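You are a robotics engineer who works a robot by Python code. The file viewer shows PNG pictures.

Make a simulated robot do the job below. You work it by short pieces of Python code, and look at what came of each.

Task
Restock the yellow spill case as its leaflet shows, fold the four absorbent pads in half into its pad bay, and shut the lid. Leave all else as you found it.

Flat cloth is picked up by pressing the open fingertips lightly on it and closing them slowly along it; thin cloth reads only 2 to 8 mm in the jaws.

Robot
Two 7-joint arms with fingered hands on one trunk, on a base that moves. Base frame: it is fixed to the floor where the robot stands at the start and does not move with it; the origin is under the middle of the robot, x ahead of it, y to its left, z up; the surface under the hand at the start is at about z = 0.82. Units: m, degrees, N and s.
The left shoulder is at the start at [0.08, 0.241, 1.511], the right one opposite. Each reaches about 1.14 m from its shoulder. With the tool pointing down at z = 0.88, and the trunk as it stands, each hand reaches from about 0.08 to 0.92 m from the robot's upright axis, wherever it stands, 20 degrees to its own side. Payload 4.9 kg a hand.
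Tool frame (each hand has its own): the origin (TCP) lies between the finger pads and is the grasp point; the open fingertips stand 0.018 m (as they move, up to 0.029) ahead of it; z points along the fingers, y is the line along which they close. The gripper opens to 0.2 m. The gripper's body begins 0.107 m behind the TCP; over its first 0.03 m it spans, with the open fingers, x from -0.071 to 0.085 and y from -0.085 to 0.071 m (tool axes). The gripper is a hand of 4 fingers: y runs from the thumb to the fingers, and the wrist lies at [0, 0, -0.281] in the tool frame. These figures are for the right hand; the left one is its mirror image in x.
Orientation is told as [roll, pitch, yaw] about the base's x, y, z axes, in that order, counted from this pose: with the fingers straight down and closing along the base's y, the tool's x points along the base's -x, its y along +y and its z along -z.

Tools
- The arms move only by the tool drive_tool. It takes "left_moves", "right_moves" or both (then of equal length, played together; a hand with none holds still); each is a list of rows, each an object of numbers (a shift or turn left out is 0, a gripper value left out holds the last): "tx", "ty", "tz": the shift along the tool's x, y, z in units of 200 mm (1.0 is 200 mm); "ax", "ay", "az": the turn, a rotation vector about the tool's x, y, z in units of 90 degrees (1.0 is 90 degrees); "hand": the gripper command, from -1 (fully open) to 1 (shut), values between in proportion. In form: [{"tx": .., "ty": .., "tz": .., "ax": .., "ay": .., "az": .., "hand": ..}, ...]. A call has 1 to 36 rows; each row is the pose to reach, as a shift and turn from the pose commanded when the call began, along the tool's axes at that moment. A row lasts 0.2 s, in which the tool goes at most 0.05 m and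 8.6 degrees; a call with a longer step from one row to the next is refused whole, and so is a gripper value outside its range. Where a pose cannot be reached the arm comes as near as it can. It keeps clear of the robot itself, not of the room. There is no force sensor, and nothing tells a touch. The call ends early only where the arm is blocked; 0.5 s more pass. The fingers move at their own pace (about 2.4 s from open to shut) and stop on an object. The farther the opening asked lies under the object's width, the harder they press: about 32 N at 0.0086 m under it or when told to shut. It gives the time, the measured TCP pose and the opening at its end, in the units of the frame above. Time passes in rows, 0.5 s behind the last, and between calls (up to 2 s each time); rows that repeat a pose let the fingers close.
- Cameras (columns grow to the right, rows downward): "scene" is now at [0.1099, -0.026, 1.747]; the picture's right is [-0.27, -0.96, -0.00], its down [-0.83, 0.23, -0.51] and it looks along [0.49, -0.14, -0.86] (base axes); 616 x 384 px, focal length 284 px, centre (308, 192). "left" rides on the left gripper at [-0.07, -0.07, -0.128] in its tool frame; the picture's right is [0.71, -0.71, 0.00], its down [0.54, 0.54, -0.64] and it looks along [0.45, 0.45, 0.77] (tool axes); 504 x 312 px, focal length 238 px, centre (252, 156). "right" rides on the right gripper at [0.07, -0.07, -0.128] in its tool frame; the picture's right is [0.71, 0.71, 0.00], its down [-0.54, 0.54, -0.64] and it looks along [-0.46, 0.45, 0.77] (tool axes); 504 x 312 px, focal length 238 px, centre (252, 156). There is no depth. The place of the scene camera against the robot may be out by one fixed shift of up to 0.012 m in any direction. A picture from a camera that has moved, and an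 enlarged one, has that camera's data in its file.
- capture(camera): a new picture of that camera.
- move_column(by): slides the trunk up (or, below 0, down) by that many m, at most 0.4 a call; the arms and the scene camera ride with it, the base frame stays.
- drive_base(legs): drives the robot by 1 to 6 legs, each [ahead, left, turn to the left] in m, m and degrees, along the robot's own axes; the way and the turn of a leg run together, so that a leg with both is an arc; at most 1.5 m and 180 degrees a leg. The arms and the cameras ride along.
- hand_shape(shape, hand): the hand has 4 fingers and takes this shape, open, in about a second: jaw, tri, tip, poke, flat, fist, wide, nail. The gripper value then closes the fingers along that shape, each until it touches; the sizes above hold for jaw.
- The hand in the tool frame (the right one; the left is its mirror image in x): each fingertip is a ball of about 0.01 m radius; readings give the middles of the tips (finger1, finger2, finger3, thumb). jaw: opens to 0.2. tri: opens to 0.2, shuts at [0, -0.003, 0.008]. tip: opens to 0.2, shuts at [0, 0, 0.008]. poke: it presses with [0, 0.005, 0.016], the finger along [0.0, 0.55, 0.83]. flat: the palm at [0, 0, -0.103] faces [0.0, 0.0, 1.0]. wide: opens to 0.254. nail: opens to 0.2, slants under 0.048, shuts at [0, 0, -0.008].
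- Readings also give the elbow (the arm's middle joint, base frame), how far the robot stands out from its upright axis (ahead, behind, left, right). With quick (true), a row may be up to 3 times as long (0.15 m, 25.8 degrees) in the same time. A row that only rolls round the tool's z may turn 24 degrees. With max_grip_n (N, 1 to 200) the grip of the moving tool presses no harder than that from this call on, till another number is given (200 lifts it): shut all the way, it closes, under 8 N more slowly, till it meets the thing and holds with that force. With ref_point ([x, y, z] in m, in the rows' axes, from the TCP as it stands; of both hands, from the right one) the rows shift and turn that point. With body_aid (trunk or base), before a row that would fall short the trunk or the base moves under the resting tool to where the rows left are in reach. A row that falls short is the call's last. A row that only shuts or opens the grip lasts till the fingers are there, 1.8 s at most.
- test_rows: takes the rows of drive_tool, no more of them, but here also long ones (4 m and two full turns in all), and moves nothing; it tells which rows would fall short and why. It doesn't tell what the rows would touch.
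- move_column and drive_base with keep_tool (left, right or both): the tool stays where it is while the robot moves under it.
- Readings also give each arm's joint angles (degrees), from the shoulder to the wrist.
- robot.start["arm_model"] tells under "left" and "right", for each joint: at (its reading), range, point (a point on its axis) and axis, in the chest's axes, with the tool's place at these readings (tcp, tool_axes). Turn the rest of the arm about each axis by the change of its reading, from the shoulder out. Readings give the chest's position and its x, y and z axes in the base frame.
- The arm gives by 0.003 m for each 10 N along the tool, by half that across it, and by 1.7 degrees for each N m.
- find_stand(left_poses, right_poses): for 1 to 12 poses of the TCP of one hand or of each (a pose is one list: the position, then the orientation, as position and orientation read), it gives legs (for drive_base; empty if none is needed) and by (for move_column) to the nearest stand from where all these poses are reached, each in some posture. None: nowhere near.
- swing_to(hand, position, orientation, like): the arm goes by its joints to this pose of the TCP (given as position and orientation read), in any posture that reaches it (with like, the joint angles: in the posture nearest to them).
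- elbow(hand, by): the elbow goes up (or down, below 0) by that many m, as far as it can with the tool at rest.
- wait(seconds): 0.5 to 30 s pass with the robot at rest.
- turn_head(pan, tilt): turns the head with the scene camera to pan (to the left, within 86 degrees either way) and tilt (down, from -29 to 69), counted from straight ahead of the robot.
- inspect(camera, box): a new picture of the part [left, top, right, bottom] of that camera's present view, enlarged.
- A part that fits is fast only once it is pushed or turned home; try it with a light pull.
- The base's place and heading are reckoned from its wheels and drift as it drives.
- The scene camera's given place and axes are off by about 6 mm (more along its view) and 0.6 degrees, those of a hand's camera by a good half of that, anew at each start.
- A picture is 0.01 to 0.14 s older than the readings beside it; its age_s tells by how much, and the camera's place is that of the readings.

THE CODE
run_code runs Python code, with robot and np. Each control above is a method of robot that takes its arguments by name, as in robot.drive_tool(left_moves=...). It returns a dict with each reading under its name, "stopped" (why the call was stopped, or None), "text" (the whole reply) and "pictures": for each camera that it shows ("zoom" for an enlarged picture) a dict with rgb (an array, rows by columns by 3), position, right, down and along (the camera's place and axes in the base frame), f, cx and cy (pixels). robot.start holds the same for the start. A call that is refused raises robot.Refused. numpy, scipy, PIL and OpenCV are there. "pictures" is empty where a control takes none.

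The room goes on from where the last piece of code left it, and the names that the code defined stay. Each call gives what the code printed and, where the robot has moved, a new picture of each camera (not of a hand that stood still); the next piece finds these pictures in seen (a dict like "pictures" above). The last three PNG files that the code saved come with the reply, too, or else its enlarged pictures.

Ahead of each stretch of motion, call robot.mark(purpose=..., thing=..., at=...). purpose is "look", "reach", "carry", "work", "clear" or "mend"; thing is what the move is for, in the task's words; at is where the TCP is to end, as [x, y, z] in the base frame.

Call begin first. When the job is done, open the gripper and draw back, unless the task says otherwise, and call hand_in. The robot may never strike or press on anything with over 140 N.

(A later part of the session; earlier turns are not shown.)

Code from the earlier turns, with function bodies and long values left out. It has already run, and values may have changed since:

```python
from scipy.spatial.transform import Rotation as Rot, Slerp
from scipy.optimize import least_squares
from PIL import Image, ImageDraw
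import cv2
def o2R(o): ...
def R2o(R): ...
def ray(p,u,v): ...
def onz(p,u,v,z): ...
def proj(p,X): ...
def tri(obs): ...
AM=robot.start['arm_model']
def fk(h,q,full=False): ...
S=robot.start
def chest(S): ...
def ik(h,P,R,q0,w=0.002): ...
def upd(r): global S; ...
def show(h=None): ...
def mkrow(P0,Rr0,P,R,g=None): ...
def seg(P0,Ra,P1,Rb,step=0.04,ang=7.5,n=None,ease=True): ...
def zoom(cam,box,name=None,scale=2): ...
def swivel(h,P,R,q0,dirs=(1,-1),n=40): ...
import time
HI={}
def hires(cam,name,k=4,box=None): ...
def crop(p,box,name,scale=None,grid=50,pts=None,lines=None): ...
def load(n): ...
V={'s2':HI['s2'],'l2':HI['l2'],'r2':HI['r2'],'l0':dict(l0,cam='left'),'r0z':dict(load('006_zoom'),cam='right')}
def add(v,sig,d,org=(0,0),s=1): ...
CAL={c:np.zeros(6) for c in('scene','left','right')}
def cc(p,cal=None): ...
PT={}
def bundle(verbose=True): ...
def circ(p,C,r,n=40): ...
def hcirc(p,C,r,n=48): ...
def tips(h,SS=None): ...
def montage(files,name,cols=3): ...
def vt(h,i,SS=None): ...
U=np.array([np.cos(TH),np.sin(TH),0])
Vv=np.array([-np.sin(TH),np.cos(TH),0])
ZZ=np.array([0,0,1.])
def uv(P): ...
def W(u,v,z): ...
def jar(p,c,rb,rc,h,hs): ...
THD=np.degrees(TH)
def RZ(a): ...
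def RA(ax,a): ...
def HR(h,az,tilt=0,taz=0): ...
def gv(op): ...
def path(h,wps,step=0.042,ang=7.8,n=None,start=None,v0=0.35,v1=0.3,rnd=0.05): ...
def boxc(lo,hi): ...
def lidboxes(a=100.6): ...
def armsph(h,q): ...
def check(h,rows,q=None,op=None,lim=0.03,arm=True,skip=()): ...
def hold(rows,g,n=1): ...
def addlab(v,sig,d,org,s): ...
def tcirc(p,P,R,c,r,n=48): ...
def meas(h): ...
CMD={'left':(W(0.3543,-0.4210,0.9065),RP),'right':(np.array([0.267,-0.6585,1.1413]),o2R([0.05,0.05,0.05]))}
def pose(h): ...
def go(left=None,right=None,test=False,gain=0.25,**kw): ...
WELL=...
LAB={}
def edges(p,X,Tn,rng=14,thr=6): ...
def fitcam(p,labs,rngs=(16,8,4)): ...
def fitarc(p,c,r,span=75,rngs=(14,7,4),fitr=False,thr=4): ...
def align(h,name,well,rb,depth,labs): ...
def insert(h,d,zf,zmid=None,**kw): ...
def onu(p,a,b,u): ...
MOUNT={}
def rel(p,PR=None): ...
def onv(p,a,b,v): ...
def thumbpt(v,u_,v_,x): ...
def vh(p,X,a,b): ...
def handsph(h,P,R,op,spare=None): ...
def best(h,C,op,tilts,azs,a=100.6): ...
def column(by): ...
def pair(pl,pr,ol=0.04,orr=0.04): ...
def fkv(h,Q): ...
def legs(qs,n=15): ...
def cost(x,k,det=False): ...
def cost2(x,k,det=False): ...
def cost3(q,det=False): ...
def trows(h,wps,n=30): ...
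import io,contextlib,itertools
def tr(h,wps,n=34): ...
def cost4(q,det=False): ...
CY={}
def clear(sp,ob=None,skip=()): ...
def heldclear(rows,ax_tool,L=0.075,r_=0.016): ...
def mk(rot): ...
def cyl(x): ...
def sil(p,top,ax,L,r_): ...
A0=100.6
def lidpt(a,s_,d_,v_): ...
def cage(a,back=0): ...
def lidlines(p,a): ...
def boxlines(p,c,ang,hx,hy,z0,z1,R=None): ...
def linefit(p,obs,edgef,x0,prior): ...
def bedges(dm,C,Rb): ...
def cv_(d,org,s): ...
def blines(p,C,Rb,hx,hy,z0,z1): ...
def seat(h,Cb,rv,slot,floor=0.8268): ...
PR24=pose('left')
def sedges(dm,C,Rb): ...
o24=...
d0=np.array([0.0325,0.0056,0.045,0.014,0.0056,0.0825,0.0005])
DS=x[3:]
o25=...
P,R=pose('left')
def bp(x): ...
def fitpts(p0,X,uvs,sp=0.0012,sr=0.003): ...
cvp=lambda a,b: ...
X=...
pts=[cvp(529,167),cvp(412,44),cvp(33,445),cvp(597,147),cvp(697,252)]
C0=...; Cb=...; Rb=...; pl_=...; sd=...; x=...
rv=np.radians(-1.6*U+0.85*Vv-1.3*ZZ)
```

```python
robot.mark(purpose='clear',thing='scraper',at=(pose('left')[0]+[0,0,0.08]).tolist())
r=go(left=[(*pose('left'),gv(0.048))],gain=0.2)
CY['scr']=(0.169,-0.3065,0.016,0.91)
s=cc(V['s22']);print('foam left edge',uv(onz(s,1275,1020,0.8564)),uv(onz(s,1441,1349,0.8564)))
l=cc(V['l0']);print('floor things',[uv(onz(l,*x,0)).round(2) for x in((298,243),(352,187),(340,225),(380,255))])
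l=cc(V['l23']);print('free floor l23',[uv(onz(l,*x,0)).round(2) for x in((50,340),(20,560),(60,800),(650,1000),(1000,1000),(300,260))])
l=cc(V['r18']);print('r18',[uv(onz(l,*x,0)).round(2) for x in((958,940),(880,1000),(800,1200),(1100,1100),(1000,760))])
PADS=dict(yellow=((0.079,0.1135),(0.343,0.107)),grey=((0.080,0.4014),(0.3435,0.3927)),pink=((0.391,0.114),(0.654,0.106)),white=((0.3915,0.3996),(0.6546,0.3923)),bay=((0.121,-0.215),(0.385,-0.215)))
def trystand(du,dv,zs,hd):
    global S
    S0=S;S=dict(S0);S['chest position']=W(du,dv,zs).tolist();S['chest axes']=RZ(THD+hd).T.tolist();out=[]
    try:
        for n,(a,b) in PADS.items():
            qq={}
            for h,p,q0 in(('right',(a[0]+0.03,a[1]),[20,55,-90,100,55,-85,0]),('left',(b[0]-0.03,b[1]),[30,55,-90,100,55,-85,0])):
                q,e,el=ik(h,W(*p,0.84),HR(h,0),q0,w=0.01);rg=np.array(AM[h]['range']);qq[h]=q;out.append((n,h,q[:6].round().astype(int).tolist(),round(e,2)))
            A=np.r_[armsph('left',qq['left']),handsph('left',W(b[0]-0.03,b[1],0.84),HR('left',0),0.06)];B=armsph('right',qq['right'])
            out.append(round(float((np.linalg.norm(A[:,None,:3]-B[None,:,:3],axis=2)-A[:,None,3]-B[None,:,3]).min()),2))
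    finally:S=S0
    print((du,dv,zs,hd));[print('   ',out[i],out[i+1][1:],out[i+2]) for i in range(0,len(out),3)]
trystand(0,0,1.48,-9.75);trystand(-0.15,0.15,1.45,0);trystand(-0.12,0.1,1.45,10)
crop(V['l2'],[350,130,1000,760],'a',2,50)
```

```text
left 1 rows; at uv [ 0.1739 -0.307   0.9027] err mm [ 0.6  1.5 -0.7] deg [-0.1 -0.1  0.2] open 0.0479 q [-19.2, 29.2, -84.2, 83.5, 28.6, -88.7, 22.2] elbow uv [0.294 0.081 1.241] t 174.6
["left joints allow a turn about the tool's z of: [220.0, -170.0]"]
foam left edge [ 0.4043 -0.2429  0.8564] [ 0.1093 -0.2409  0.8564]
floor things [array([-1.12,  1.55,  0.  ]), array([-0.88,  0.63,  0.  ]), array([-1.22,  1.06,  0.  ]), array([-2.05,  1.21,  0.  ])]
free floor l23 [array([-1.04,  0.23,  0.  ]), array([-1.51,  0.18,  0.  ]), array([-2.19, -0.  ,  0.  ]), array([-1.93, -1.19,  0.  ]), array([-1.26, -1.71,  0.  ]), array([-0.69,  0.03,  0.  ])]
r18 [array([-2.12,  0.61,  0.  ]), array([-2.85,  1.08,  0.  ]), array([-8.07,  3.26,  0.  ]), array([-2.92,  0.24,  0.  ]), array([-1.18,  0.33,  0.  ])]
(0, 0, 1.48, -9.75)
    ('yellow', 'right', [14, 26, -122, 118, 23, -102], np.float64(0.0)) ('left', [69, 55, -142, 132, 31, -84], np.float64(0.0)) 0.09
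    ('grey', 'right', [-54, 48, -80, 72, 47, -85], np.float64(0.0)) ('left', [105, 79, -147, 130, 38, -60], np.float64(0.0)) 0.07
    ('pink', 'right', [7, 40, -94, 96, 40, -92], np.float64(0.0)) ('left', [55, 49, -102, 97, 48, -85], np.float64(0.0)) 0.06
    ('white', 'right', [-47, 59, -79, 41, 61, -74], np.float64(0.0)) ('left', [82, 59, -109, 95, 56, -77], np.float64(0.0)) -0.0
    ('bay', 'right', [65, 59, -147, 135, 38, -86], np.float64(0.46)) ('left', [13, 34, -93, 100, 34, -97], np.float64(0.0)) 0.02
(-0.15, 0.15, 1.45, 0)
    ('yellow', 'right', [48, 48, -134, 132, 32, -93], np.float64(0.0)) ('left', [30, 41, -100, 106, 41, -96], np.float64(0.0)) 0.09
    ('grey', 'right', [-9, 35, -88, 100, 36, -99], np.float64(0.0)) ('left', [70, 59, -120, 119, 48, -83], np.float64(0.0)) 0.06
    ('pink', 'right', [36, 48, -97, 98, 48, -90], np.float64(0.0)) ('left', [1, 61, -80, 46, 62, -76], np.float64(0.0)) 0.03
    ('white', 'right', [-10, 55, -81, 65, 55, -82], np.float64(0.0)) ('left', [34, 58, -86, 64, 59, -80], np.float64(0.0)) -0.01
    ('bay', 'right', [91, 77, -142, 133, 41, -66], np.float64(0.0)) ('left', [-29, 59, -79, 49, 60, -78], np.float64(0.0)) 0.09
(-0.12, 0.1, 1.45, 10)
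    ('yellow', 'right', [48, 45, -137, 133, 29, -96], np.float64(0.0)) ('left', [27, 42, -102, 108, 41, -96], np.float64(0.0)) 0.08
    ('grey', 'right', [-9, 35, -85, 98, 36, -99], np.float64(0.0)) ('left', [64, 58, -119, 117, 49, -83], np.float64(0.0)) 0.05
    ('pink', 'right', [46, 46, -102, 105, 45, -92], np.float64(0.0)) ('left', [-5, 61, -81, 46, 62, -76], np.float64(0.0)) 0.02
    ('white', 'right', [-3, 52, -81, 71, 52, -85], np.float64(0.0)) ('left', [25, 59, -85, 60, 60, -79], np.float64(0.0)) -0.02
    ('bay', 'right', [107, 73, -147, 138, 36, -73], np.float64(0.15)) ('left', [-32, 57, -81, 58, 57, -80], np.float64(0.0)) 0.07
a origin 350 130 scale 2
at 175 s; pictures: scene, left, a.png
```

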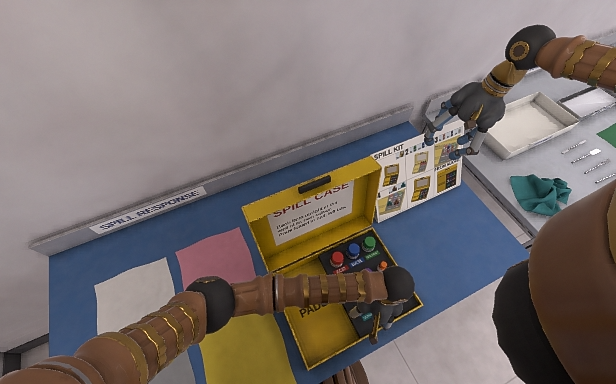

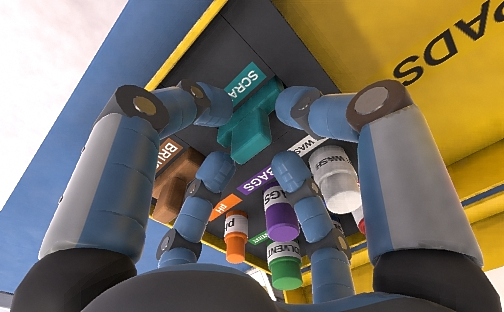

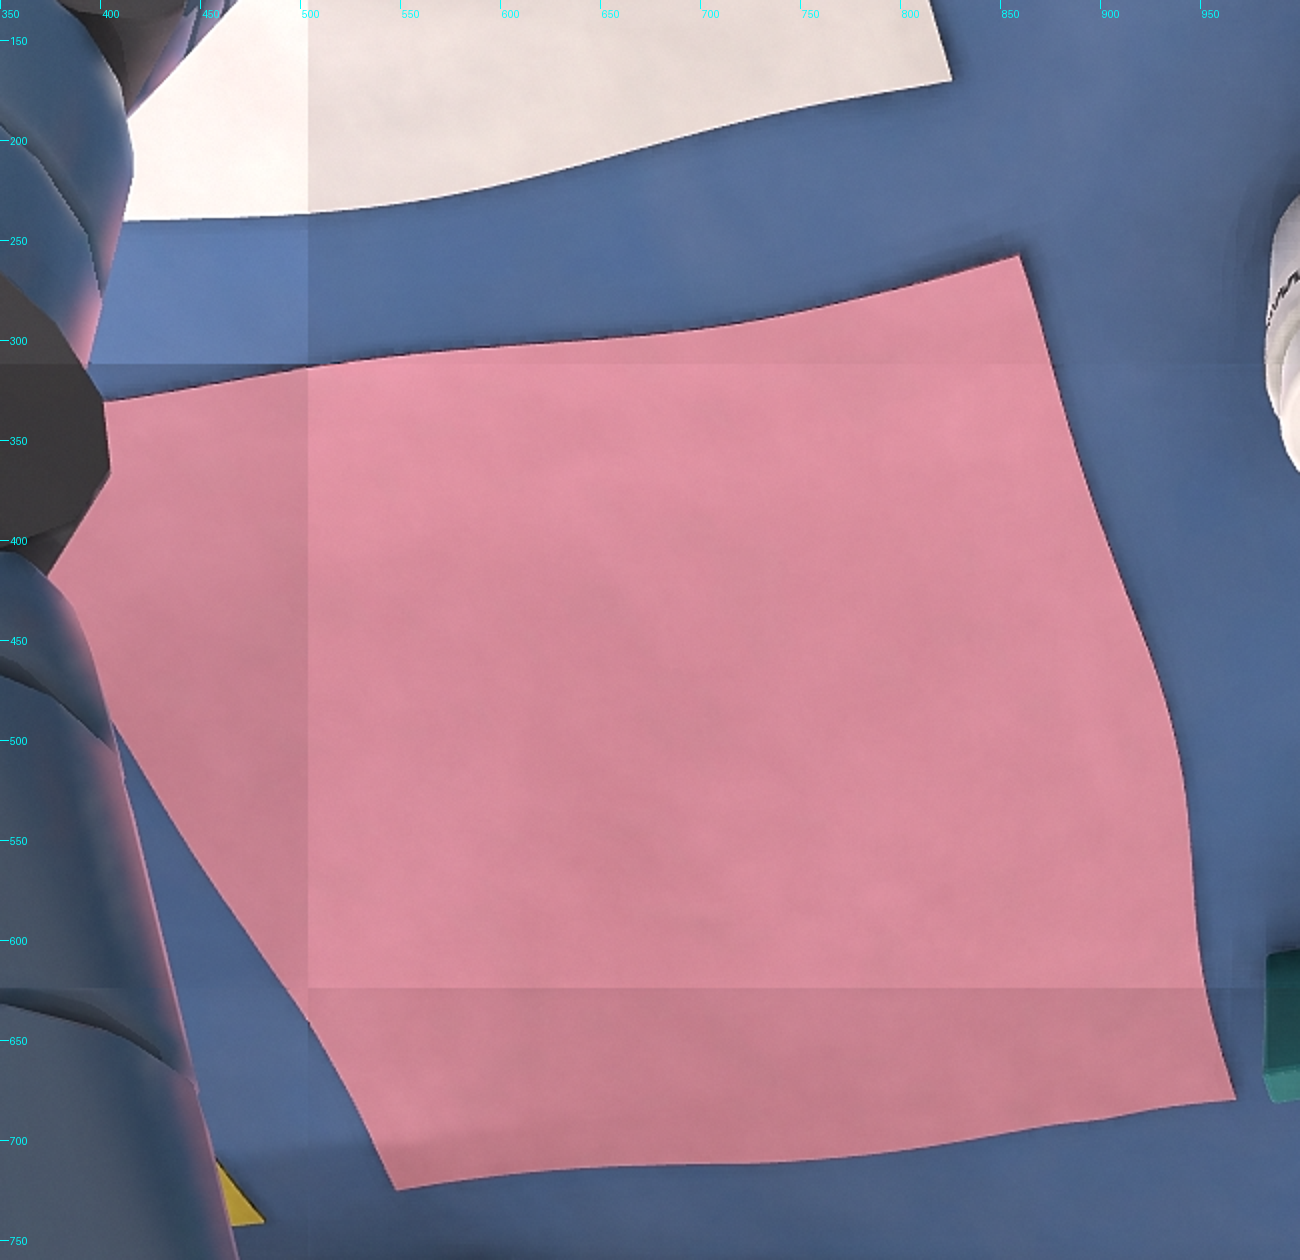

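```python
LEAN=12
RLp=HR('left',0,LEAN,180);RRp=HR('right',0,LEAN,0)
def score(du,dv,zs,hd,det=False):
    global S
    S0=S;S=dict(S0);S['chest position']=W(du,dv,zs).tolist();S['chest axes']=RZ(THD+hd).T.tolist();mm=99;cm=9;em=0;out=[]
    try:
        for n,(a,b) in PADS.items():
          for z in((0.84,) if n in('white','pink') else (0.84,0.98)):
            qq={};sp={}
            for h,p,R in(('right',(a[0]+0.02,a[1]),RRp),('left',(b[0]-0.02,b[1]),RLp if n!='bay' else HR('left',0))):
                sh=W(du,dv,zs)+RZ(THD+hd)@[0.08,0.241 if h=='left' else -0.241,0];d=RZ(-THD-hd)@(W(*p,z)-0.281*R[:,2]-sh);hdg=np.degrees(np.arctan2(d[1],d[0]))*(1 if h=='left' else -1)
                q,e,el=ik(h,W(*p,z),R,[hdg+40,55,-105,100,55,-80,0],w=0.01);rg=np.array(AM[h]['range']);m=min((q-rg[:,0]).min(),(rg[:,1]-q).min(),q[3]-30);mm=min(mm,m);em=max(em,e)
                sp[h]=np.r_[armsph(h,q),handsph(h,W(*p,z),R,0.04)];out.append((n,z,h,q.round().astype(int).tolist()))
            A,B=sp['left'],sp['right'];c=float((np.linalg.norm(A[:,None,:3]-B[None,:,:3],axis=2)-A[:,None,3]-B[None,:,3]).min());cm=min(cm,c);out.append(round(c,3))
    finally:S=S0
    if det:[print(out[i:i+3]) for i in range(0,len(out),3)]
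    return round(float(mm)),round(cm,3),round(float(em),2)
t=time.time();res=[]
for du,dv,zs,hd in itertools.product((-0.15,-0.22),(0.1,0.18,0.26),(1.36,1.44),(-9.75,-25)):
    res.append((score(du,dv,zs,hd),du,dv,zs,hd));print(res[-1],end='; ')
print(time.time()-t)
```

```text
((0, -0.031, 0.56), -0.15, 0.1, 1.36, -9.75); ((0, -0.037, 0.2), -0.15, 0.1, 1.36, -25); ((0, 0.024, 0.32), -0.15, 0.1, 1.44, -9.75); ((0, 0.029, 0.0), -0.15, 0.1, 1.44, -25); ((0, -0.004, 0.4), -0.15, 0.18, 1.36, -9.75); ((0, -0.026, 0.13), -0.15, 0.18, 1.36, -25); ((0, 0.052, 0.16), -0.15, 0.18, 1.44, -9.75); ((2, 0.039, 0.0), -0.15, 0.18, 1.44, -25); ((-5, 0.039, 0.7), -0.15, 0.26, 1.36, -9.75); ((0, 0.002, 0.37), -0.15, 0.26, 1.36, -25); ((-19, 0.078, 0.45), -0.15, 0.26, 1.44, -9.75); ((0, 0.068, 0.13), -0.15, 0.26, 1.44, -25); ((-13, -0.012, 0.18), -0.22, 0.1, 1.36, -9.75); ((0, -0.04, 0.0), -0.22, 0.1, 1.36, -25); ((-19, 0.015, 0.15), -0.22, 0.1, 1.44, -9.75); ((-19, 0.014, 0.09), -0.22, 0.1, 1.44, -25); ((-19, 0.01, 0.14), -0.22, 0.18, 1.36, -9.75); ((2, -0.017, 0.0), -0.22, 0.18, 1.36, -25); ((-19, 0.018, 0.29), -0.22, 0.18, 1.44, -9.75); ((1, 0.038, 0.0), -0.22, 0.18, 1.44, -25); ((-19, 0.029, 0.35), -0.22, 0.26, 1.36, -9.75); ((-1, 0.02, 0.0), -0.22, 0.26, 1.36, -25); ((-19, 0.024, 0.46), -0.22, 0.26, 1.44, -9.75); ((-19, 0.061, 0.09), -0.22, 0.26, 1.44, -25); 29.620112419128418
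at 175 s; pictures: none, as the robot has not moved
```

```python
res=[]
for du,dv,zs,hd in itertools.product((-0.15,-0.19,-0.23),(0.16,0.21,0.26),(1.44,1.49),(-30,-40)):
    res.append((score(du,dv,zs,hd),du,dv,zs,hd))
for x in sorted(res,key=lambda a:-min(a[0][0]/200,a[0][1]))[:10]: print(x)
b=sorted(res,key=lambda a:-min(a[0][0]/200,a[0][1]))[0];score(*b[1:],det=True)
l=cc(V['l0']);print('table left edge',uv(onz(l,262.75,248,0.821)))
```

```text
((7, 0.067, 0.0), -0.19, 0.21, 1.49, -30)
((6, 0.042, 0.0), -0.19, 0.21, 1.44, -30)
((4, 0.079, 0.0), -0.15, 0.21, 1.49, -30)
((4, 0.079, 0.0), -0.15, 0.26, 1.49, -30)
((4, 0.062, 0.0), -0.19, 0.26, 1.44, -30)
((2, 0.047, 0.0), -0.15, 0.21, 1.44, -30)
((1, 0.026, 0.0), -0.19, 0.16, 1.44, -30)
((1, 0.044, 0.0), -0.23, 0.21, 1.44, -30)
((0, 0.045, 0.0), -0.15, 0.16, 1.44, -30)
((0, 0.062, 0.0), -0.15, 0.16, 1.44, -40)
[('yellow', 0.84, 'right', [23, 53, -131, 121, 26, -81, 43]), ('yellow', 0.84, 'left', [60, 47, -109, 102, 56, -87, 36]), 0.108]
[('yellow', 0.98, 'right', [22, 57, -118, 136, 36, -97, 43]), ('yellow', 0.98, 'left', [58, 54, -99, 116, 66, -98, 45]), 0.108]
[('grey', 0.84, 'right', [-27, 43, -99, 95, 31, -89, 52]), ('grey', 0.84, 'left', [99, 59, -125, 114, 57, -82, 13]), 0.108]
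[('grey', 0.98, 'right', [-28, 50, -91, 108, 39, -103, 55]), ('grey', 0.98, 'left', [100, 65, -114, 128, 67, -94, 19]), 0.081]
[('pink', 0.84, 'right', [1, 55, -98, 78, 47, -70, 12]), ('pink', 0.84, 'left', [29, 60, -85, 40, 75, -79, -4]), 0.107]
[('white', 0.84, 'right', [-42, 61, -90, 45, 57, -64, 20]), ('white', 0.84, 'left', [63, 59, -93, 59, 70, -83, -16]), 0.067]
[('bay', 0.84, 'right', [65, 63, -128, 115, 39, -63, -6]), ('bay', 0.84, 'left', [3, 56, -86, 57, 59, -75, 42]), 0.079]
[('bay', 0.98, 'right', [68, 68, -116, 130, 49, -76, -5]), ('bay', 0.98, 'left', [8, 63, -83, 73, 62, -89, 49]), 0.079]
table left edge [0.0551 0.662  0.821 ]
at 175 s; pictures: none, as the robot has not moved
```

```python
P,R=pose('left');Tn=np.array([0.46,0.19,1.14])
pa=path('left',[(P+[0,0,0.07],),(W(0.25,-0.10,1.06),HR('left',-25,5,180),gv(0.07)),(W(0.33,0.10,1.11),),(Tn,HR('left',18,LEAN,198))],rnd=0.05)
check('left',pa,op=0.05);r=go(left=pa,test=True)
robot.mark(purpose='reach',thing='yellow absorbent pad',at=W(0.33,0.107,0.83).tolist())
r=go(left=pa)
b0=np.array(S['robot x, y, heading']);th=-18.25-b0[2];D=RZ(-b0[2])@(W(-0.18,0.21,0)-[b0[0],b0[1],0]);leg=RZ(-th/2)@D/np.sinc(th/360)
print(leg,th)
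r=upd(robot.drive_base(legs=[[float(leg[0]),float(leg[1]),float(th)]]));print(S['robot x, y, heading'],S['clock'])
r=upd(robot.move_column(by=-0.14));r=upd(robot.turn_head(pan=8,tilt=58));show();print(S['chest position'],S['clock'])
for h in CMD: CMD[h]=meas(h)
V['s26']=hires('scene','s26');s=cc(V['s26'])
crop(V['s26'],[0,0,2464,1536],'a',0.6,200,lines=lidlines(s,A0)+[proj(s,np.r_[L,L[:1]]) for L in LAB.values()],pts=[proj(s,PT[n]) for n in PT if n[:4] in('pink','whit','grey','yell') or n in('cFL','cFR')])
```

```text
left 19 rows; close: {'scr': (0.004, 0)} ik err 0.0 q [  66.   51. -100.  123.   64. -105.   42.] elbow [0.34 0.49 1.34]
19 rows: every row is in reach
left fingertips at the last pose, as now bent (base frame): [[0.449, 0.158, 1.137], [0.491, 0.179, 1.127], [0.468, 0.22, 1.127], [0.427, 0.199, 1.137]]
left 19 rows; at uv [0.4854 0.1085 1.1402] err mm [-0.2 -0.9  0.2] deg [ 0.  -0.2  0. ] open 0.069 q [64.9, 57.5, -103.5, 124.0, 67.7, -97.9, 45.0] elbow uv [0.365 0.507 1.382] t 178.9
["left joints allow a turn about the tool's z of: [220.0, -130.0]"]
[-0.2408  0.1372  0.    ] -18.15
[-0.2123, 0.1725, -18.2] 181.4
left [0.2819, 0.209, 0.9983] [-8.5, -8.4, -124.8] open 0.069 jaw q [64.8, 57.4, -103.5, 123.7, 67.7, -97.8, 44.8] elbow [0.2202, 0.6216, 1.2433]
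right [0.1208, -0.5425, 1.1025] [2.8, 9.7, -113.4] open 0.0798 jaw q [89.2, 90.4, -104.5, 104.6, 95.1, -69.8, 18.6] elbow [-0.3098, -0.5217, 1.4846]
[-0.2115, 0.1705, 1.4915] 184.9
a origin 0 0 scale 0.6
at 185 s; pictures: scene, right, left, a.png
```

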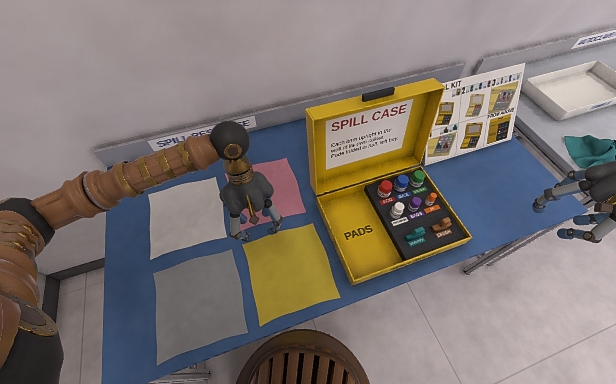

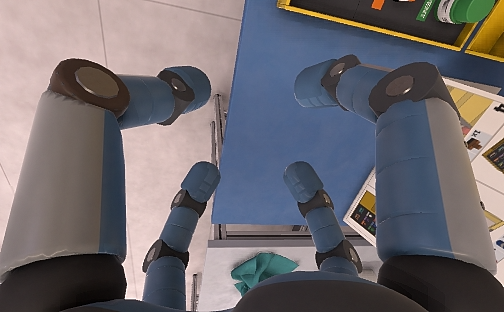

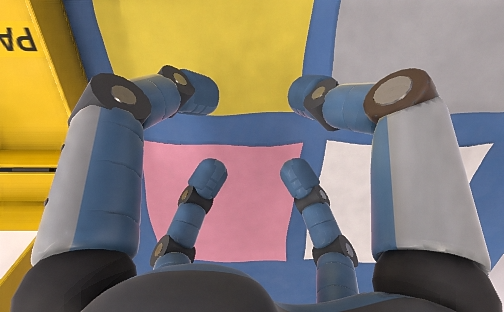

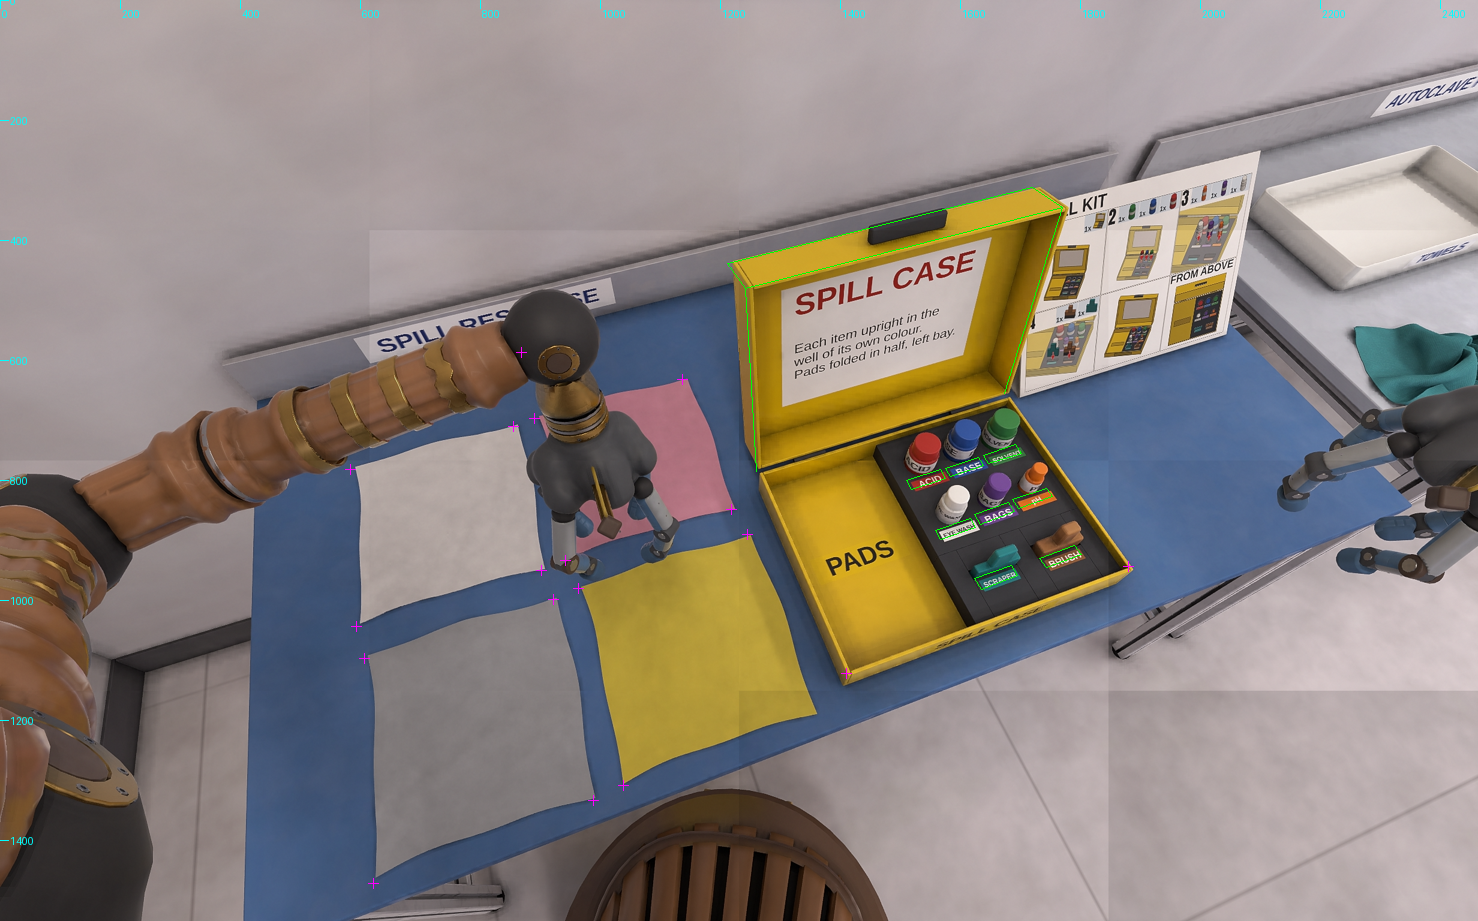

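```python
def subpix(p,pts,win=7):
    g=p['rgb'].astype(np.float32);g=(g[...,0]-g[...,2]*0.8+g[...,1]*0.3);a=np.array(pts,np.float32).reshape(-1,1,2)-0.5
    return cv2.cornerSubPix(np.ascontiguousarray(g),a,(win,win),(-1,-1),(3,40,0.01)).reshape(-1,2)+0.5
cs=dict(pinkBR=(688,379),whiteBR=(518,425),whiteBL=(355,468),whiteFL=(360,625),whiteFR=(544,568),greyBL=(368,656),greyBR=(558,598),yellowBL=(581,586),yellowBR=(751,533),pinkFR=(735,510),greyFL=(376,879),greyFR=(596,798),yellowFL=(624,783),yellowFR=(817,713))
px=dict(zip(cs,subpix(V['s26'],np.array(list(cs.values()))/0.6)))
V['l26']=hires('left','l26');l=cc(V['l26'])
cl_=dict(pinkBL=(283.5,261.5),pinkFL=(304,142),whiteFR=(327,140.5),whiteBR=(304,259))
pxl=dict(zip(cl_,subpix(V['l26'],np.array(list(cl_.values()))*4,9)))
for n in list(cs)[:10]: print(n,(uv(onz(s,*px[n],PT[n][2])-PT[n])*1000).round(1),end='; ')
print()
for n in cl_: print('L',n,(uv(onz(l,*pxl[n],PT[n][2])-PT[n])*1000).round(1),end='; ')
pc_=fitcam(V['s26'],['acid','eye','scr','brush','bags','pH'],rngs=(6,4,3));c0=WELL['bags'];print((uv(onz(s,*proj(pc_,c0),c0[2])-c0)*1000).round(1))
crop(V['l26'],[400,300,1700,1150],'a',0.8,100,pts=list(pxl.values()))
```

```text
pinkBR [-1.9 -7.4  0. ]; whiteBR [ 1.  -7.4  0. ]; whiteBL [ 2.2 -6.8  0. ]; whiteFL [ 2.5 -4.2  0. ]; whiteFR [-0.1 -4.8  0. ]; greyBL [ 2.3 -3.9  0. ]; greyBR [ 0.2 -4.   0. ]; yellowBL [-0.4 -4.2  0. ]; yellowBR [-2.4 -4.2  0. ]; pinkFR [-2.3 -5.1  0. ]; 
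L pinkBL [  3.  -13.5   0. ]; L pinkFL [-0.7 -5.7  0. ]; L whiteFR [-0.5 -5.7  0. ]; L whiteBR [ 2.  -8.1  0. ]; camera fix mm [-0.2  0.1 -0.2] deg [0.02 0.14 0.44] edges 138 / 192 median res 0.08
[-1.2 -4.1  0. ]
a origin 400 300 scale 0.8
at 185 s; pictures: a.png
```

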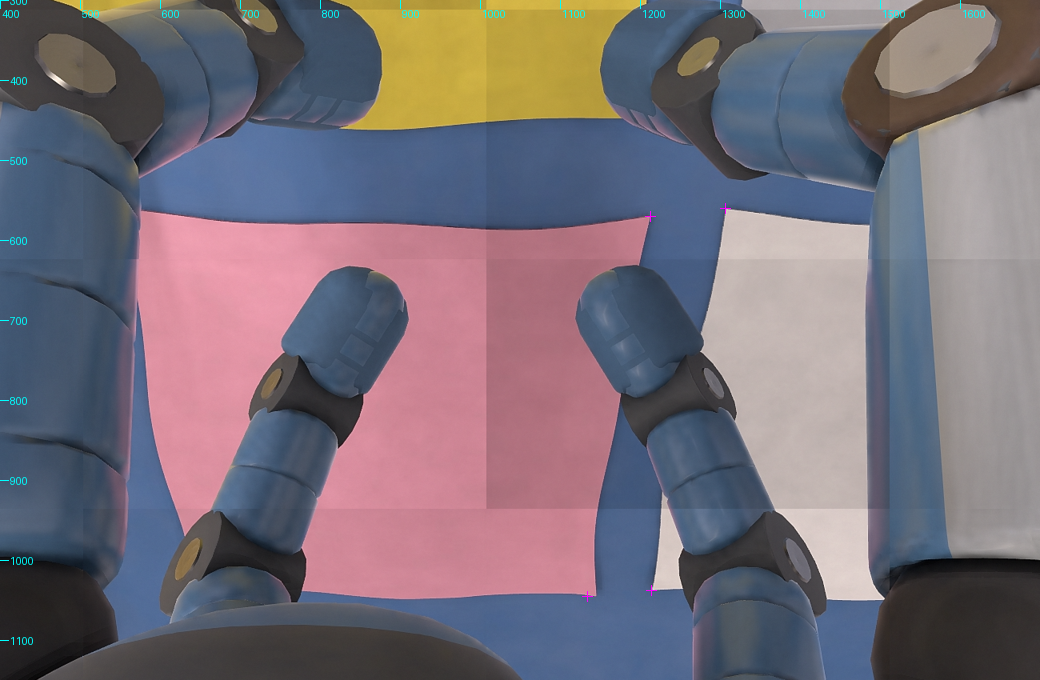

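```python
FR=RZ(np.degrees(0.0095));c0=W(0.39,0.25,0);FT=c0-FR@(c0+W(-0.0003,-0.0053,0))
def fixS(d):
    d=dict(d)
    for k in list(d):
        if k.endswith('_position') or k.endswith('_elbow') or k=='chest position': d[k]=(FR@np.array(d[k])+FT).round(4).tolist()
        elif k.endswith('_orientation'): d[k]=R2o(FR@o2R(d[k])).round(2).tolist()
        elif k=='chest axes': d[k]=(np.array(d[k])@FR.T).tolist()
    return d
def fixP(p): return dict(p,position=FR@np.array(p['position'])+FT,right=FR@p['right'],down=FR@p['down'],along=FR@p['along'])
def upd(r):
    global S
    S={**S,**fixS({k:v for k,v in r.items() if k not in('pictures','text')})}
    if r.get('stopped'): print('STOPPED:',r['stopped'])
    return r
S=fixS(S)
for h in CMD: CMD[h]=meas(h)
_hires=hires
def hires(cam,name,k=4,box=None):
    p=fixP(_hires(cam,name,k,box));HI[name]=p;V[name]=p;return p
V['s26']=fixP(V['s26']);s=cc(V['s26'])
for n in cs: PT['n_'+n]=onz(s,*px[n],0.822);print(n,uv(PT['n_'+n])[:2],end='; ')
def ortho(p,name,u0,u1,v0,v1,z=0.822,res=0.0008,pts=(),grid=0.05):
    us=np.arange(u1,u0,-res);vs=np.arange(v1,v0,-res);X=us[:,None,None]*U+vs[None,:,None]*Vv+z*ZZ;q=proj(p,X.reshape(-1,3)).reshape(len(us),len(vs),2).astype(np.float32)-0.5
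    A=cv2.remap(p['rgb'],q[...,0],q[...,1],cv2.INTER_LINEAR);im=Image.fromarray(A);d=ImageDraw.Draw(im)
    for u_ in np.arange(np.ceil(u0/grid)*grid,u1,grid): y=(u1-u_)/res;d.line([(0,y),(10,y)],fill=(0,255,255));d.text((12,y-5),'%.2f'%u_,fill=(0,255,255))
    for v_ in np.arange(np.ceil(v0/grid)*grid,v1,grid): x=(v1-v_)/res;d.line([(x,0),(x,10)],fill=(0,255,255));d.text((x-12,12),'%.2f'%v_,fill=(0,255,255))
    for a,b in pts: x,y=(v1-b)/res,(u1-a)/res;d.line([(x-5,y),(x+5,y)],fill=(255,0,255));d.line([(x,y-5),(x,y+5)],fill=(255,0,255))
    im.save(name+'.png');return A,us,vs
A,us,vs=ortho(s,'a',0.03,0.72,-0.3,0.58)
```

```text
pinkBR [ 0.6526 -0.0179]; whiteBR [0.6528 0.2679]; whiteBL [0.6557 0.5186]; whiteFL [0.3933 0.5255]; whiteFR [0.3888 0.2745]; greyBL [0.3451 0.5183]; greyBR [0.3412 0.2678]; yellowBL [0.3451 0.2326]; yellowBR [ 0.3414 -0.0179]; pinkFR [ 0.3896 -0.0113]; greyFL [0.0822 0.5252]; greyFR [0.0785 0.2746]; yellowFL [0.0822 0.2396]; yellowFR [ 0.0783 -0.0111];
at 185 s; pictures: a.png
```

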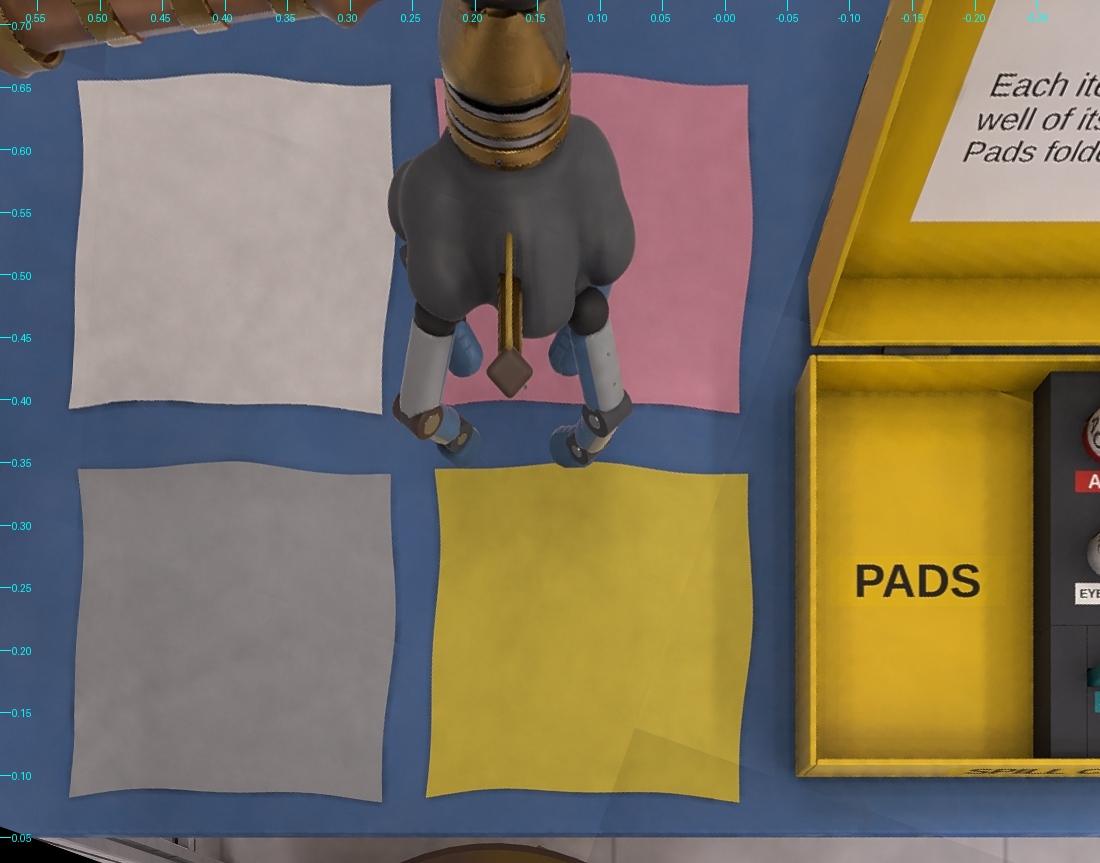

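```python
PADS=dict(yellow=((0.087,0.1125),(0.350,0.1055)),grey=((0.087,0.3985),(0.350,0.3915)),pink=((0.398,0.1125),(0.661,0.1055)),white=((0.398,0.3985),(0.661,0.3915)))
def rho(op): return max(op/2+0.0085,0.0125)
def outer(h): return (np.array([1,1,0]) if h=='left' else np.array([1,-1,0]))/np.sqrt(2)
def pinchpose(h,C,R,op): return np.array(C)-R@(outer(h)*rho(op)*0.7071+[0,0,0.008])
print(uv(RLp@outer('left')),uv(RRp@outer('right')))
OP0=0.088;ZP=0.8295;INS=0.02
def contacts(n,z): a,b=PADS[n];return dict(right=W(a[0]+INS,a[1],z),left=W(b[0]-INS,b[1],z))
RH=dict(left=RLp,right=RRp);Cn=contacts('yellow',ZP+0.025)
Tl=pinchpose('left',Cn['left'],RLp,OP0);Tr=pinchpose('right',Cn['right'],RRp,OP0);print(uv(Tl),uv(Tr))
pr=path('right',[(W(0.15,-0.30,1.02),HR('right',-45,8,20),gv(OP0)),(W(0.15,0.0,0.99),HR('right',-8,LEAN,0)),(Tr+[0,0,0.05],RRp),(Tr,RRp)],rnd=0.05)
pl=path('left',[(Tl+[0,0,0.05]+0.01*U,RLp,gv(OP0)),(Tl,RLp)],n=len(pr))
check('left',pl,op=OP0);check('right',pr,op=OP0);pair(pl,pr,OP0,OP0);r=go(left=pl,right=pr,test=True)
```

```text
[ 0.9781  0.     -0.2079] [-0.9781  0.     -0.2079]
[0.2954 0.1055 0.87  ] [0.1416 0.1125 0.87  ]
left 20 rows; close: {'table': (0.024, 19)} ik err 0.0 q [  57.   50. -110.  109.   58.  -88.   42.] elbow [0.31 0.52 1.19]
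right 20 rows; close: {'table': (0.024, 19)} ik err 0.0 q [  20.   58. -127.  123.   31.  -81.   46.] elbow [ 0.05 -0.29  1.24]
arms apart (-0.0, 15)
20 rows: every row is in reach
left fingertips at the last pose, as now bent (base frame): [[0.244, 0.114, 0.869], [0.304, 0.123, 0.855], [0.295, 0.185, 0.856], [0.234, 0.176, 0.869]]
right fingertips at the last pose, as now bent (base frame): [[0.082, 0.159, 0.852], [0.15, 0.17, 0.867], [0.161, 0.101, 0.867], [0.094, 0.09, 0.853]]
at 185 s; pictures: scene
```

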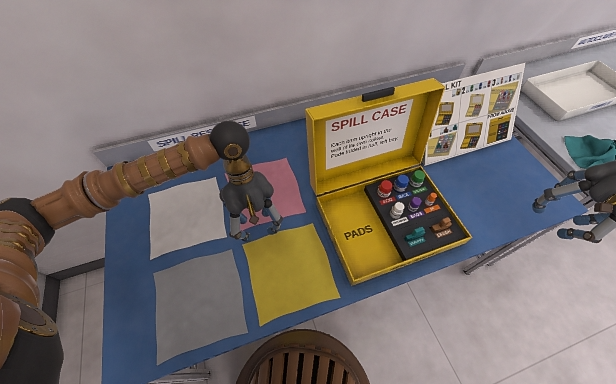

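```python
pr=path('right',[(W(0.14,-0.30,1.01),HR('right',-45,8,20),gv(OP0)),(W(0.125,0.0,0.96),HR('right',-5,LEAN,0)),(Tr+[0,0,0.04]-0.008*U,RRp),(Tr,RRp)],rnd=0.05)
pl=path('left',[(Tl+[0,0,0.07]+0.03*U,RLp,gv(OP0)),(Tl+[0,0,0.02]+0.015*U,RLp),(Tl,RLp)],n=len(pr))
check('left',pl,op=OP0);check('right',pr,op=OP0);pair(pl,pr,OP0,OP0);r=go(left=pl,right=pr,test=True)
if 'every row' in r['text']:
    robot.mark(purpose='reach',thing='yellow absorbent pad',at=(Tl-[0,0,0.025]).tolist())
    r=go(left=pl,right=pr)
    for h in('left','right'): print(h,S[h+'_fingertips'],[uv(t).round(4).tolist() for t in tips(h)])
```

```text
left 20 rows; close: {'table': (0.024, 19)} ik err 0.0 q [  57.   50. -110.  109.   58.  -88.   42.] elbow [0.31 0.52 1.19]
right 20 rows; close: {'table': (0.024, 19)} ik err 0.0 q [  23.   55. -126.  123.   30.  -83.   43.] elbow [ 0.03 -0.29  1.22]
arms apart (0.032, 19)
20 rows: every row is in reach
left fingertips at the last pose, as now bent (base frame): [[0.244, 0.114, 0.869], [0.304, 0.123, 0.855], [0.295, 0.185, 0.856], [0.234, 0.176, 0.869]]
right fingertips at the last pose, as now bent (base frame): [[0.082, 0.159, 0.852], [0.15, 0.17, 0.867], [0.161, 0.101, 0.867], [0.094, 0.09, 0.853]]
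left 20 rows; at uv [0.2946 0.1064 0.8711] err mm [-0.8  0.9  1.1] deg [-0.1 -0.  -0.2] open 0.0885 q [57.7, 49.7, -110.8, 109.9, 57.4, -88.5, 42.6] elbow uv [0.304 0.517 1.191] t 190.2
right 20 rows; at uv [0.1419 0.1081 0.8678] err mm [ 0.2 -4.4 -2.2] deg [-0.1  0.1  0. ] open 0.0864 q [21.7, 56.4, -126.5, 122.7, 30.2, -83.1, 44.4] elbow uv [ 0.036 -0.293  1.221] t 190.2
["left joints allow a turn about the tool's z of: [230.0, -160.0]", "right joints allow a turn about the tool's z of: [180.0, -260.0]"]
left [[-0.0542, 0.0, 0.0081], [0.0002, 0.0544, 0.0083], [0.0541, -0.0001, 0.0079], [-0.0001, -0.0543, 0.0073]] [[0.2552, 0.0682, 0.8712], [0.3304, 0.0679, 0.855], [0.3304, 0.1445, 0.8554], [0.2556, 0.1448, 0.8719]]
right [[0.0524, 0.0001, 0.0086], [0.0006, 0.0532, 0.0076], [-0.053, 0.0009, 0.0089], [-0.0002, -0.0529, 0.0075]] [[0.1074, 0.1452, 0.8517], [0.1798, 0.1462, 0.868], [0.181, 0.0713, 0.867], [0.1069, 0.0706, 0.8528]]
at 190 s; pictures: scene, right, left
```

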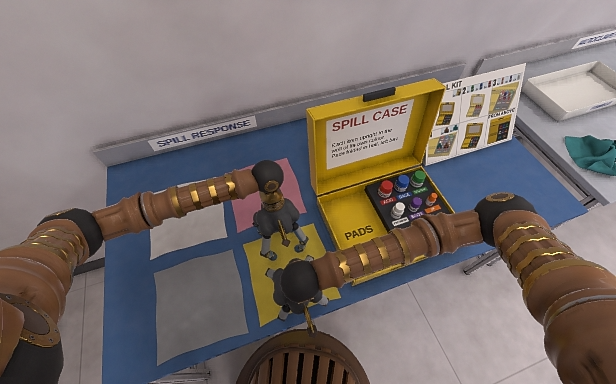

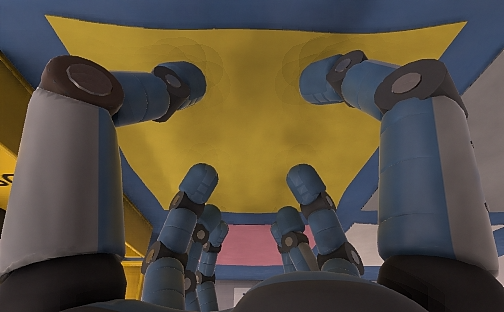

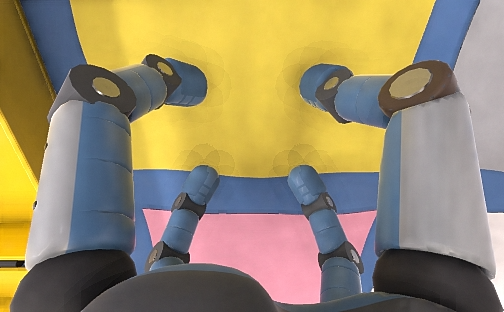

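```python
p=hires('right','r27',box=[0,0,504,60]);q=subpix(p,[(45*4,14*4),(467.5*4,21*4)],8);print(q)
for nm,c in(('reading',cc(p)),('cmd',rel(p))):
    A,B=onz(c,*q[0],0.822),onz(c,*q[1],0.822);print(nm,uv(A),uv(B),'width',np.linalg.norm(A-B).round(4),'cam',uv(c['position']))
print(uv(PT['n_yellowFR']),uv(PT['n_yellowFL']),np.linalg.norm(PT['n_yellowFR']-PT['n_yellowFL']))
p=hires('left','l27',box=[120,150,380,230]);c=rel(p)
crop(p,[500,600,1500,920],'a',1.2,50,pts=[proj(c,W(0.350,0.1055,0.822)),proj(c,W(0.398,0.1125,0.822))])
crop(V['r27'],[100,0,1950,300],'b',0.7,100,pts=q)
```

```text
[[ 178.3939   60.936 ]
 [1870.9996   85.5421]]
reading [ 0.0786 -0.0146  0.822 ] [0.0824 0.2373 0.822 ] width 0.252 cam [0.0194 0.1087 0.9739]
cmd [ 0.0782 -0.012   0.822 ] [0.0827 0.2407 0.822 ] width 0.2527 cam [0.0189 0.1113 0.9743]
[ 0.0783 -0.0111  0.822 ] [0.0822 0.2396 0.822 ] 0.2507462284814467
a origin 500 600 scale 1.2
b origin 100 0 scale 0.7
at 190 s; pictures: a.png, b.png
```

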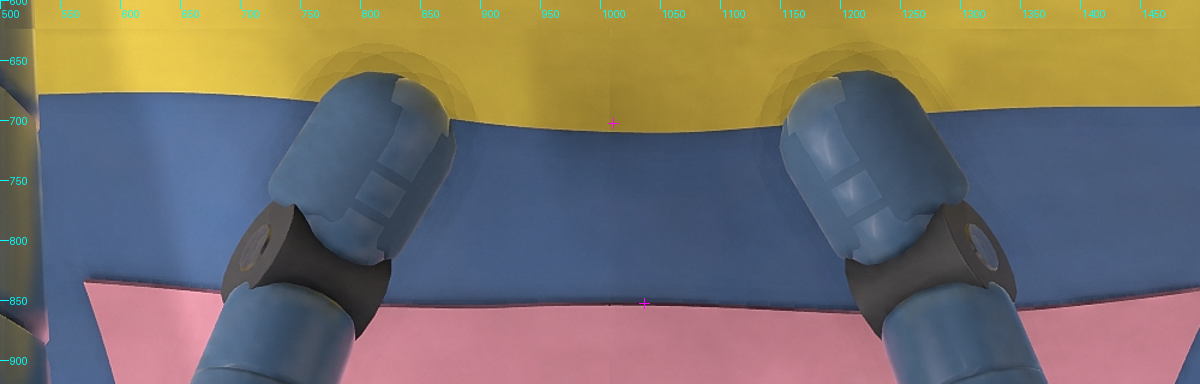

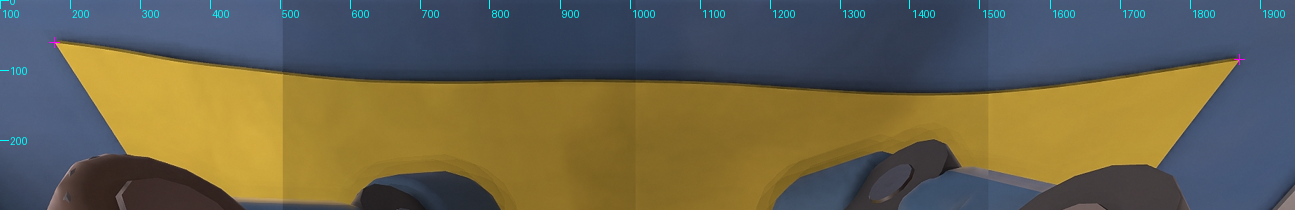

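```python
ZP=0.830
def press_rows(h,C,R):
    return path(h,[(pinchpose(h,C,R,OP0),R,gv(OP0))],step=0.012,v0=0.7,v1=0.5,n=3)
def close_rows(h,C,R,ops=(0.079,0.07,0.061,0.052,0.043,0.034,0.025,0.016,0.007,0,0)):
    return [(pinchpose(h,C,R,o),R,gv(o)) for o in ops]
Cn=contacts('yellow',ZP)
r=go(left=press_rows('left',Cn['left'],RLp),right=press_rows('right',Cn['right'],RRp),gain=0,max_grip_n=15)
for h in('left','right'): print(h,S[h+'_fingertips'],[uv(t).round(4).tolist() for t in tips(h)])
robot.mark(purpose='work',thing='yellow absorbent pad',at=pinchpose('left',Cn['left'],RLp,0).tolist())
r=go(left=close_rows('left',Cn['left'],RLp),right=close_rows('right',Cn['right'],RRp),gain=0)
for h in('left','right'): print(h,S[h+'_fingertips'],[uv(t).round(4).tolist() for t in tips(h)])
z=zoom('right',[130,40,380,220],'a',2);z=zoom('left',[130,40,380,220],'b',2);z=zoom('scene',[220,200,360,340],'c',2)
```

```text
left 3 rows; at uv [0.2951 0.1059 0.8469] err mm [-0.3  0.4  1.4] deg [-0.2 -0.3 -0.3] open 0.0887 q [57.7, 48.5, -112.1, 107.2, 55.8, -86.4, 41.2] elbow uv [0.301 0.516 1.182] t 191.1
right 3 rows; at uv [0.1416 0.1114 0.847 ] err mm [-0.  -1.1  1.5] deg [-0.3  0.4  0.2] open 0.0868 q [21.5, 55.2, -127.7, 120.0, 29.2, -81.2, 43.7] elbow uv [ 0.036 -0.286  1.214] t 191.1
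["left joints allow a turn about the tool's z of: [230.0, -170.0]", "right joints allow a turn about the tool's z of: [170.0, -250.0]"]
left [[-0.0542, 0.0, 0.0081], [0.0002, 0.0544, 0.0083], [0.0541, -0.0001, 0.0079], [-0.0001, -0.0543, 0.0073]] [[0.2557, 0.0677, 0.8469], [0.331, 0.0673, 0.8311], [0.3311, 0.1439, 0.8313], [0.2561, 0.1444, 0.8474]]
right [[0.0529, 0.0007, 0.0083], [0.0006, 0.0532, 0.0076], [-0.053, 0.0009, 0.0089], [0.0003, -0.0515, 0.0075]] [[0.107, 0.1492, 0.8313], [0.1795, 0.1496, 0.8469], [0.1808, 0.0747, 0.8461], [0.1073, 0.0751, 0.8324]]
left 11 rows; at uv [0.3213 0.1046 0.8405] err mm [-1.8 -0.9  0.8] deg [-0.   0.1 -0.2] open 0.0092 q [56.4, 48.9, -109.8, 103.1, 57.4, -85.6, 37.8] elbow uv [0.306 0.507 1.187] t 194.3
right 11 rows; at uv [0.111  0.1135 0.8418] err mm [-3.   1.   2.1] deg [-0.1  0.4  0.1] open 0.0045 q [22.8, 54.2, -130.9, 122.2, 26.4, -82.2, 46.1] elbow uv [ 0.021 -0.288  1.206] t 194.3
["left joints allow a turn about the tool's z of: [220.0, -170.0]", "right joints allow a turn about the tool's z of: [170.0, -260.0]"]
left [[-0.0106, -0.0003, 0.0064], [-0.0011, 0.0119, 0.0059], [0.0132, -0.0014, 0.0072], [-0.0004, -0.0106, 0.0053]] [[0.3124, 0.0973, 0.8359], [0.3275, 0.0954, 0.8331], [0.3279, 0.1149, 0.8317], [0.3126, 0.1118, 0.8369]]
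right [[0.0126, 0.0007, 0.0093], [0.0003, 0.0113, 0.0092], [-0.0126, -0.0003, 0.0091], [0.0001, -0.0145, 0.0088]] [[0.1046, 0.1229, 0.831], [0.1205, 0.1217, 0.8343], [0.1214, 0.1044, 0.8346], [0.1027, 0.1033, 0.8311]]
at 194 s; pictures: scene, right, left, a.png, b.png, c.png
```

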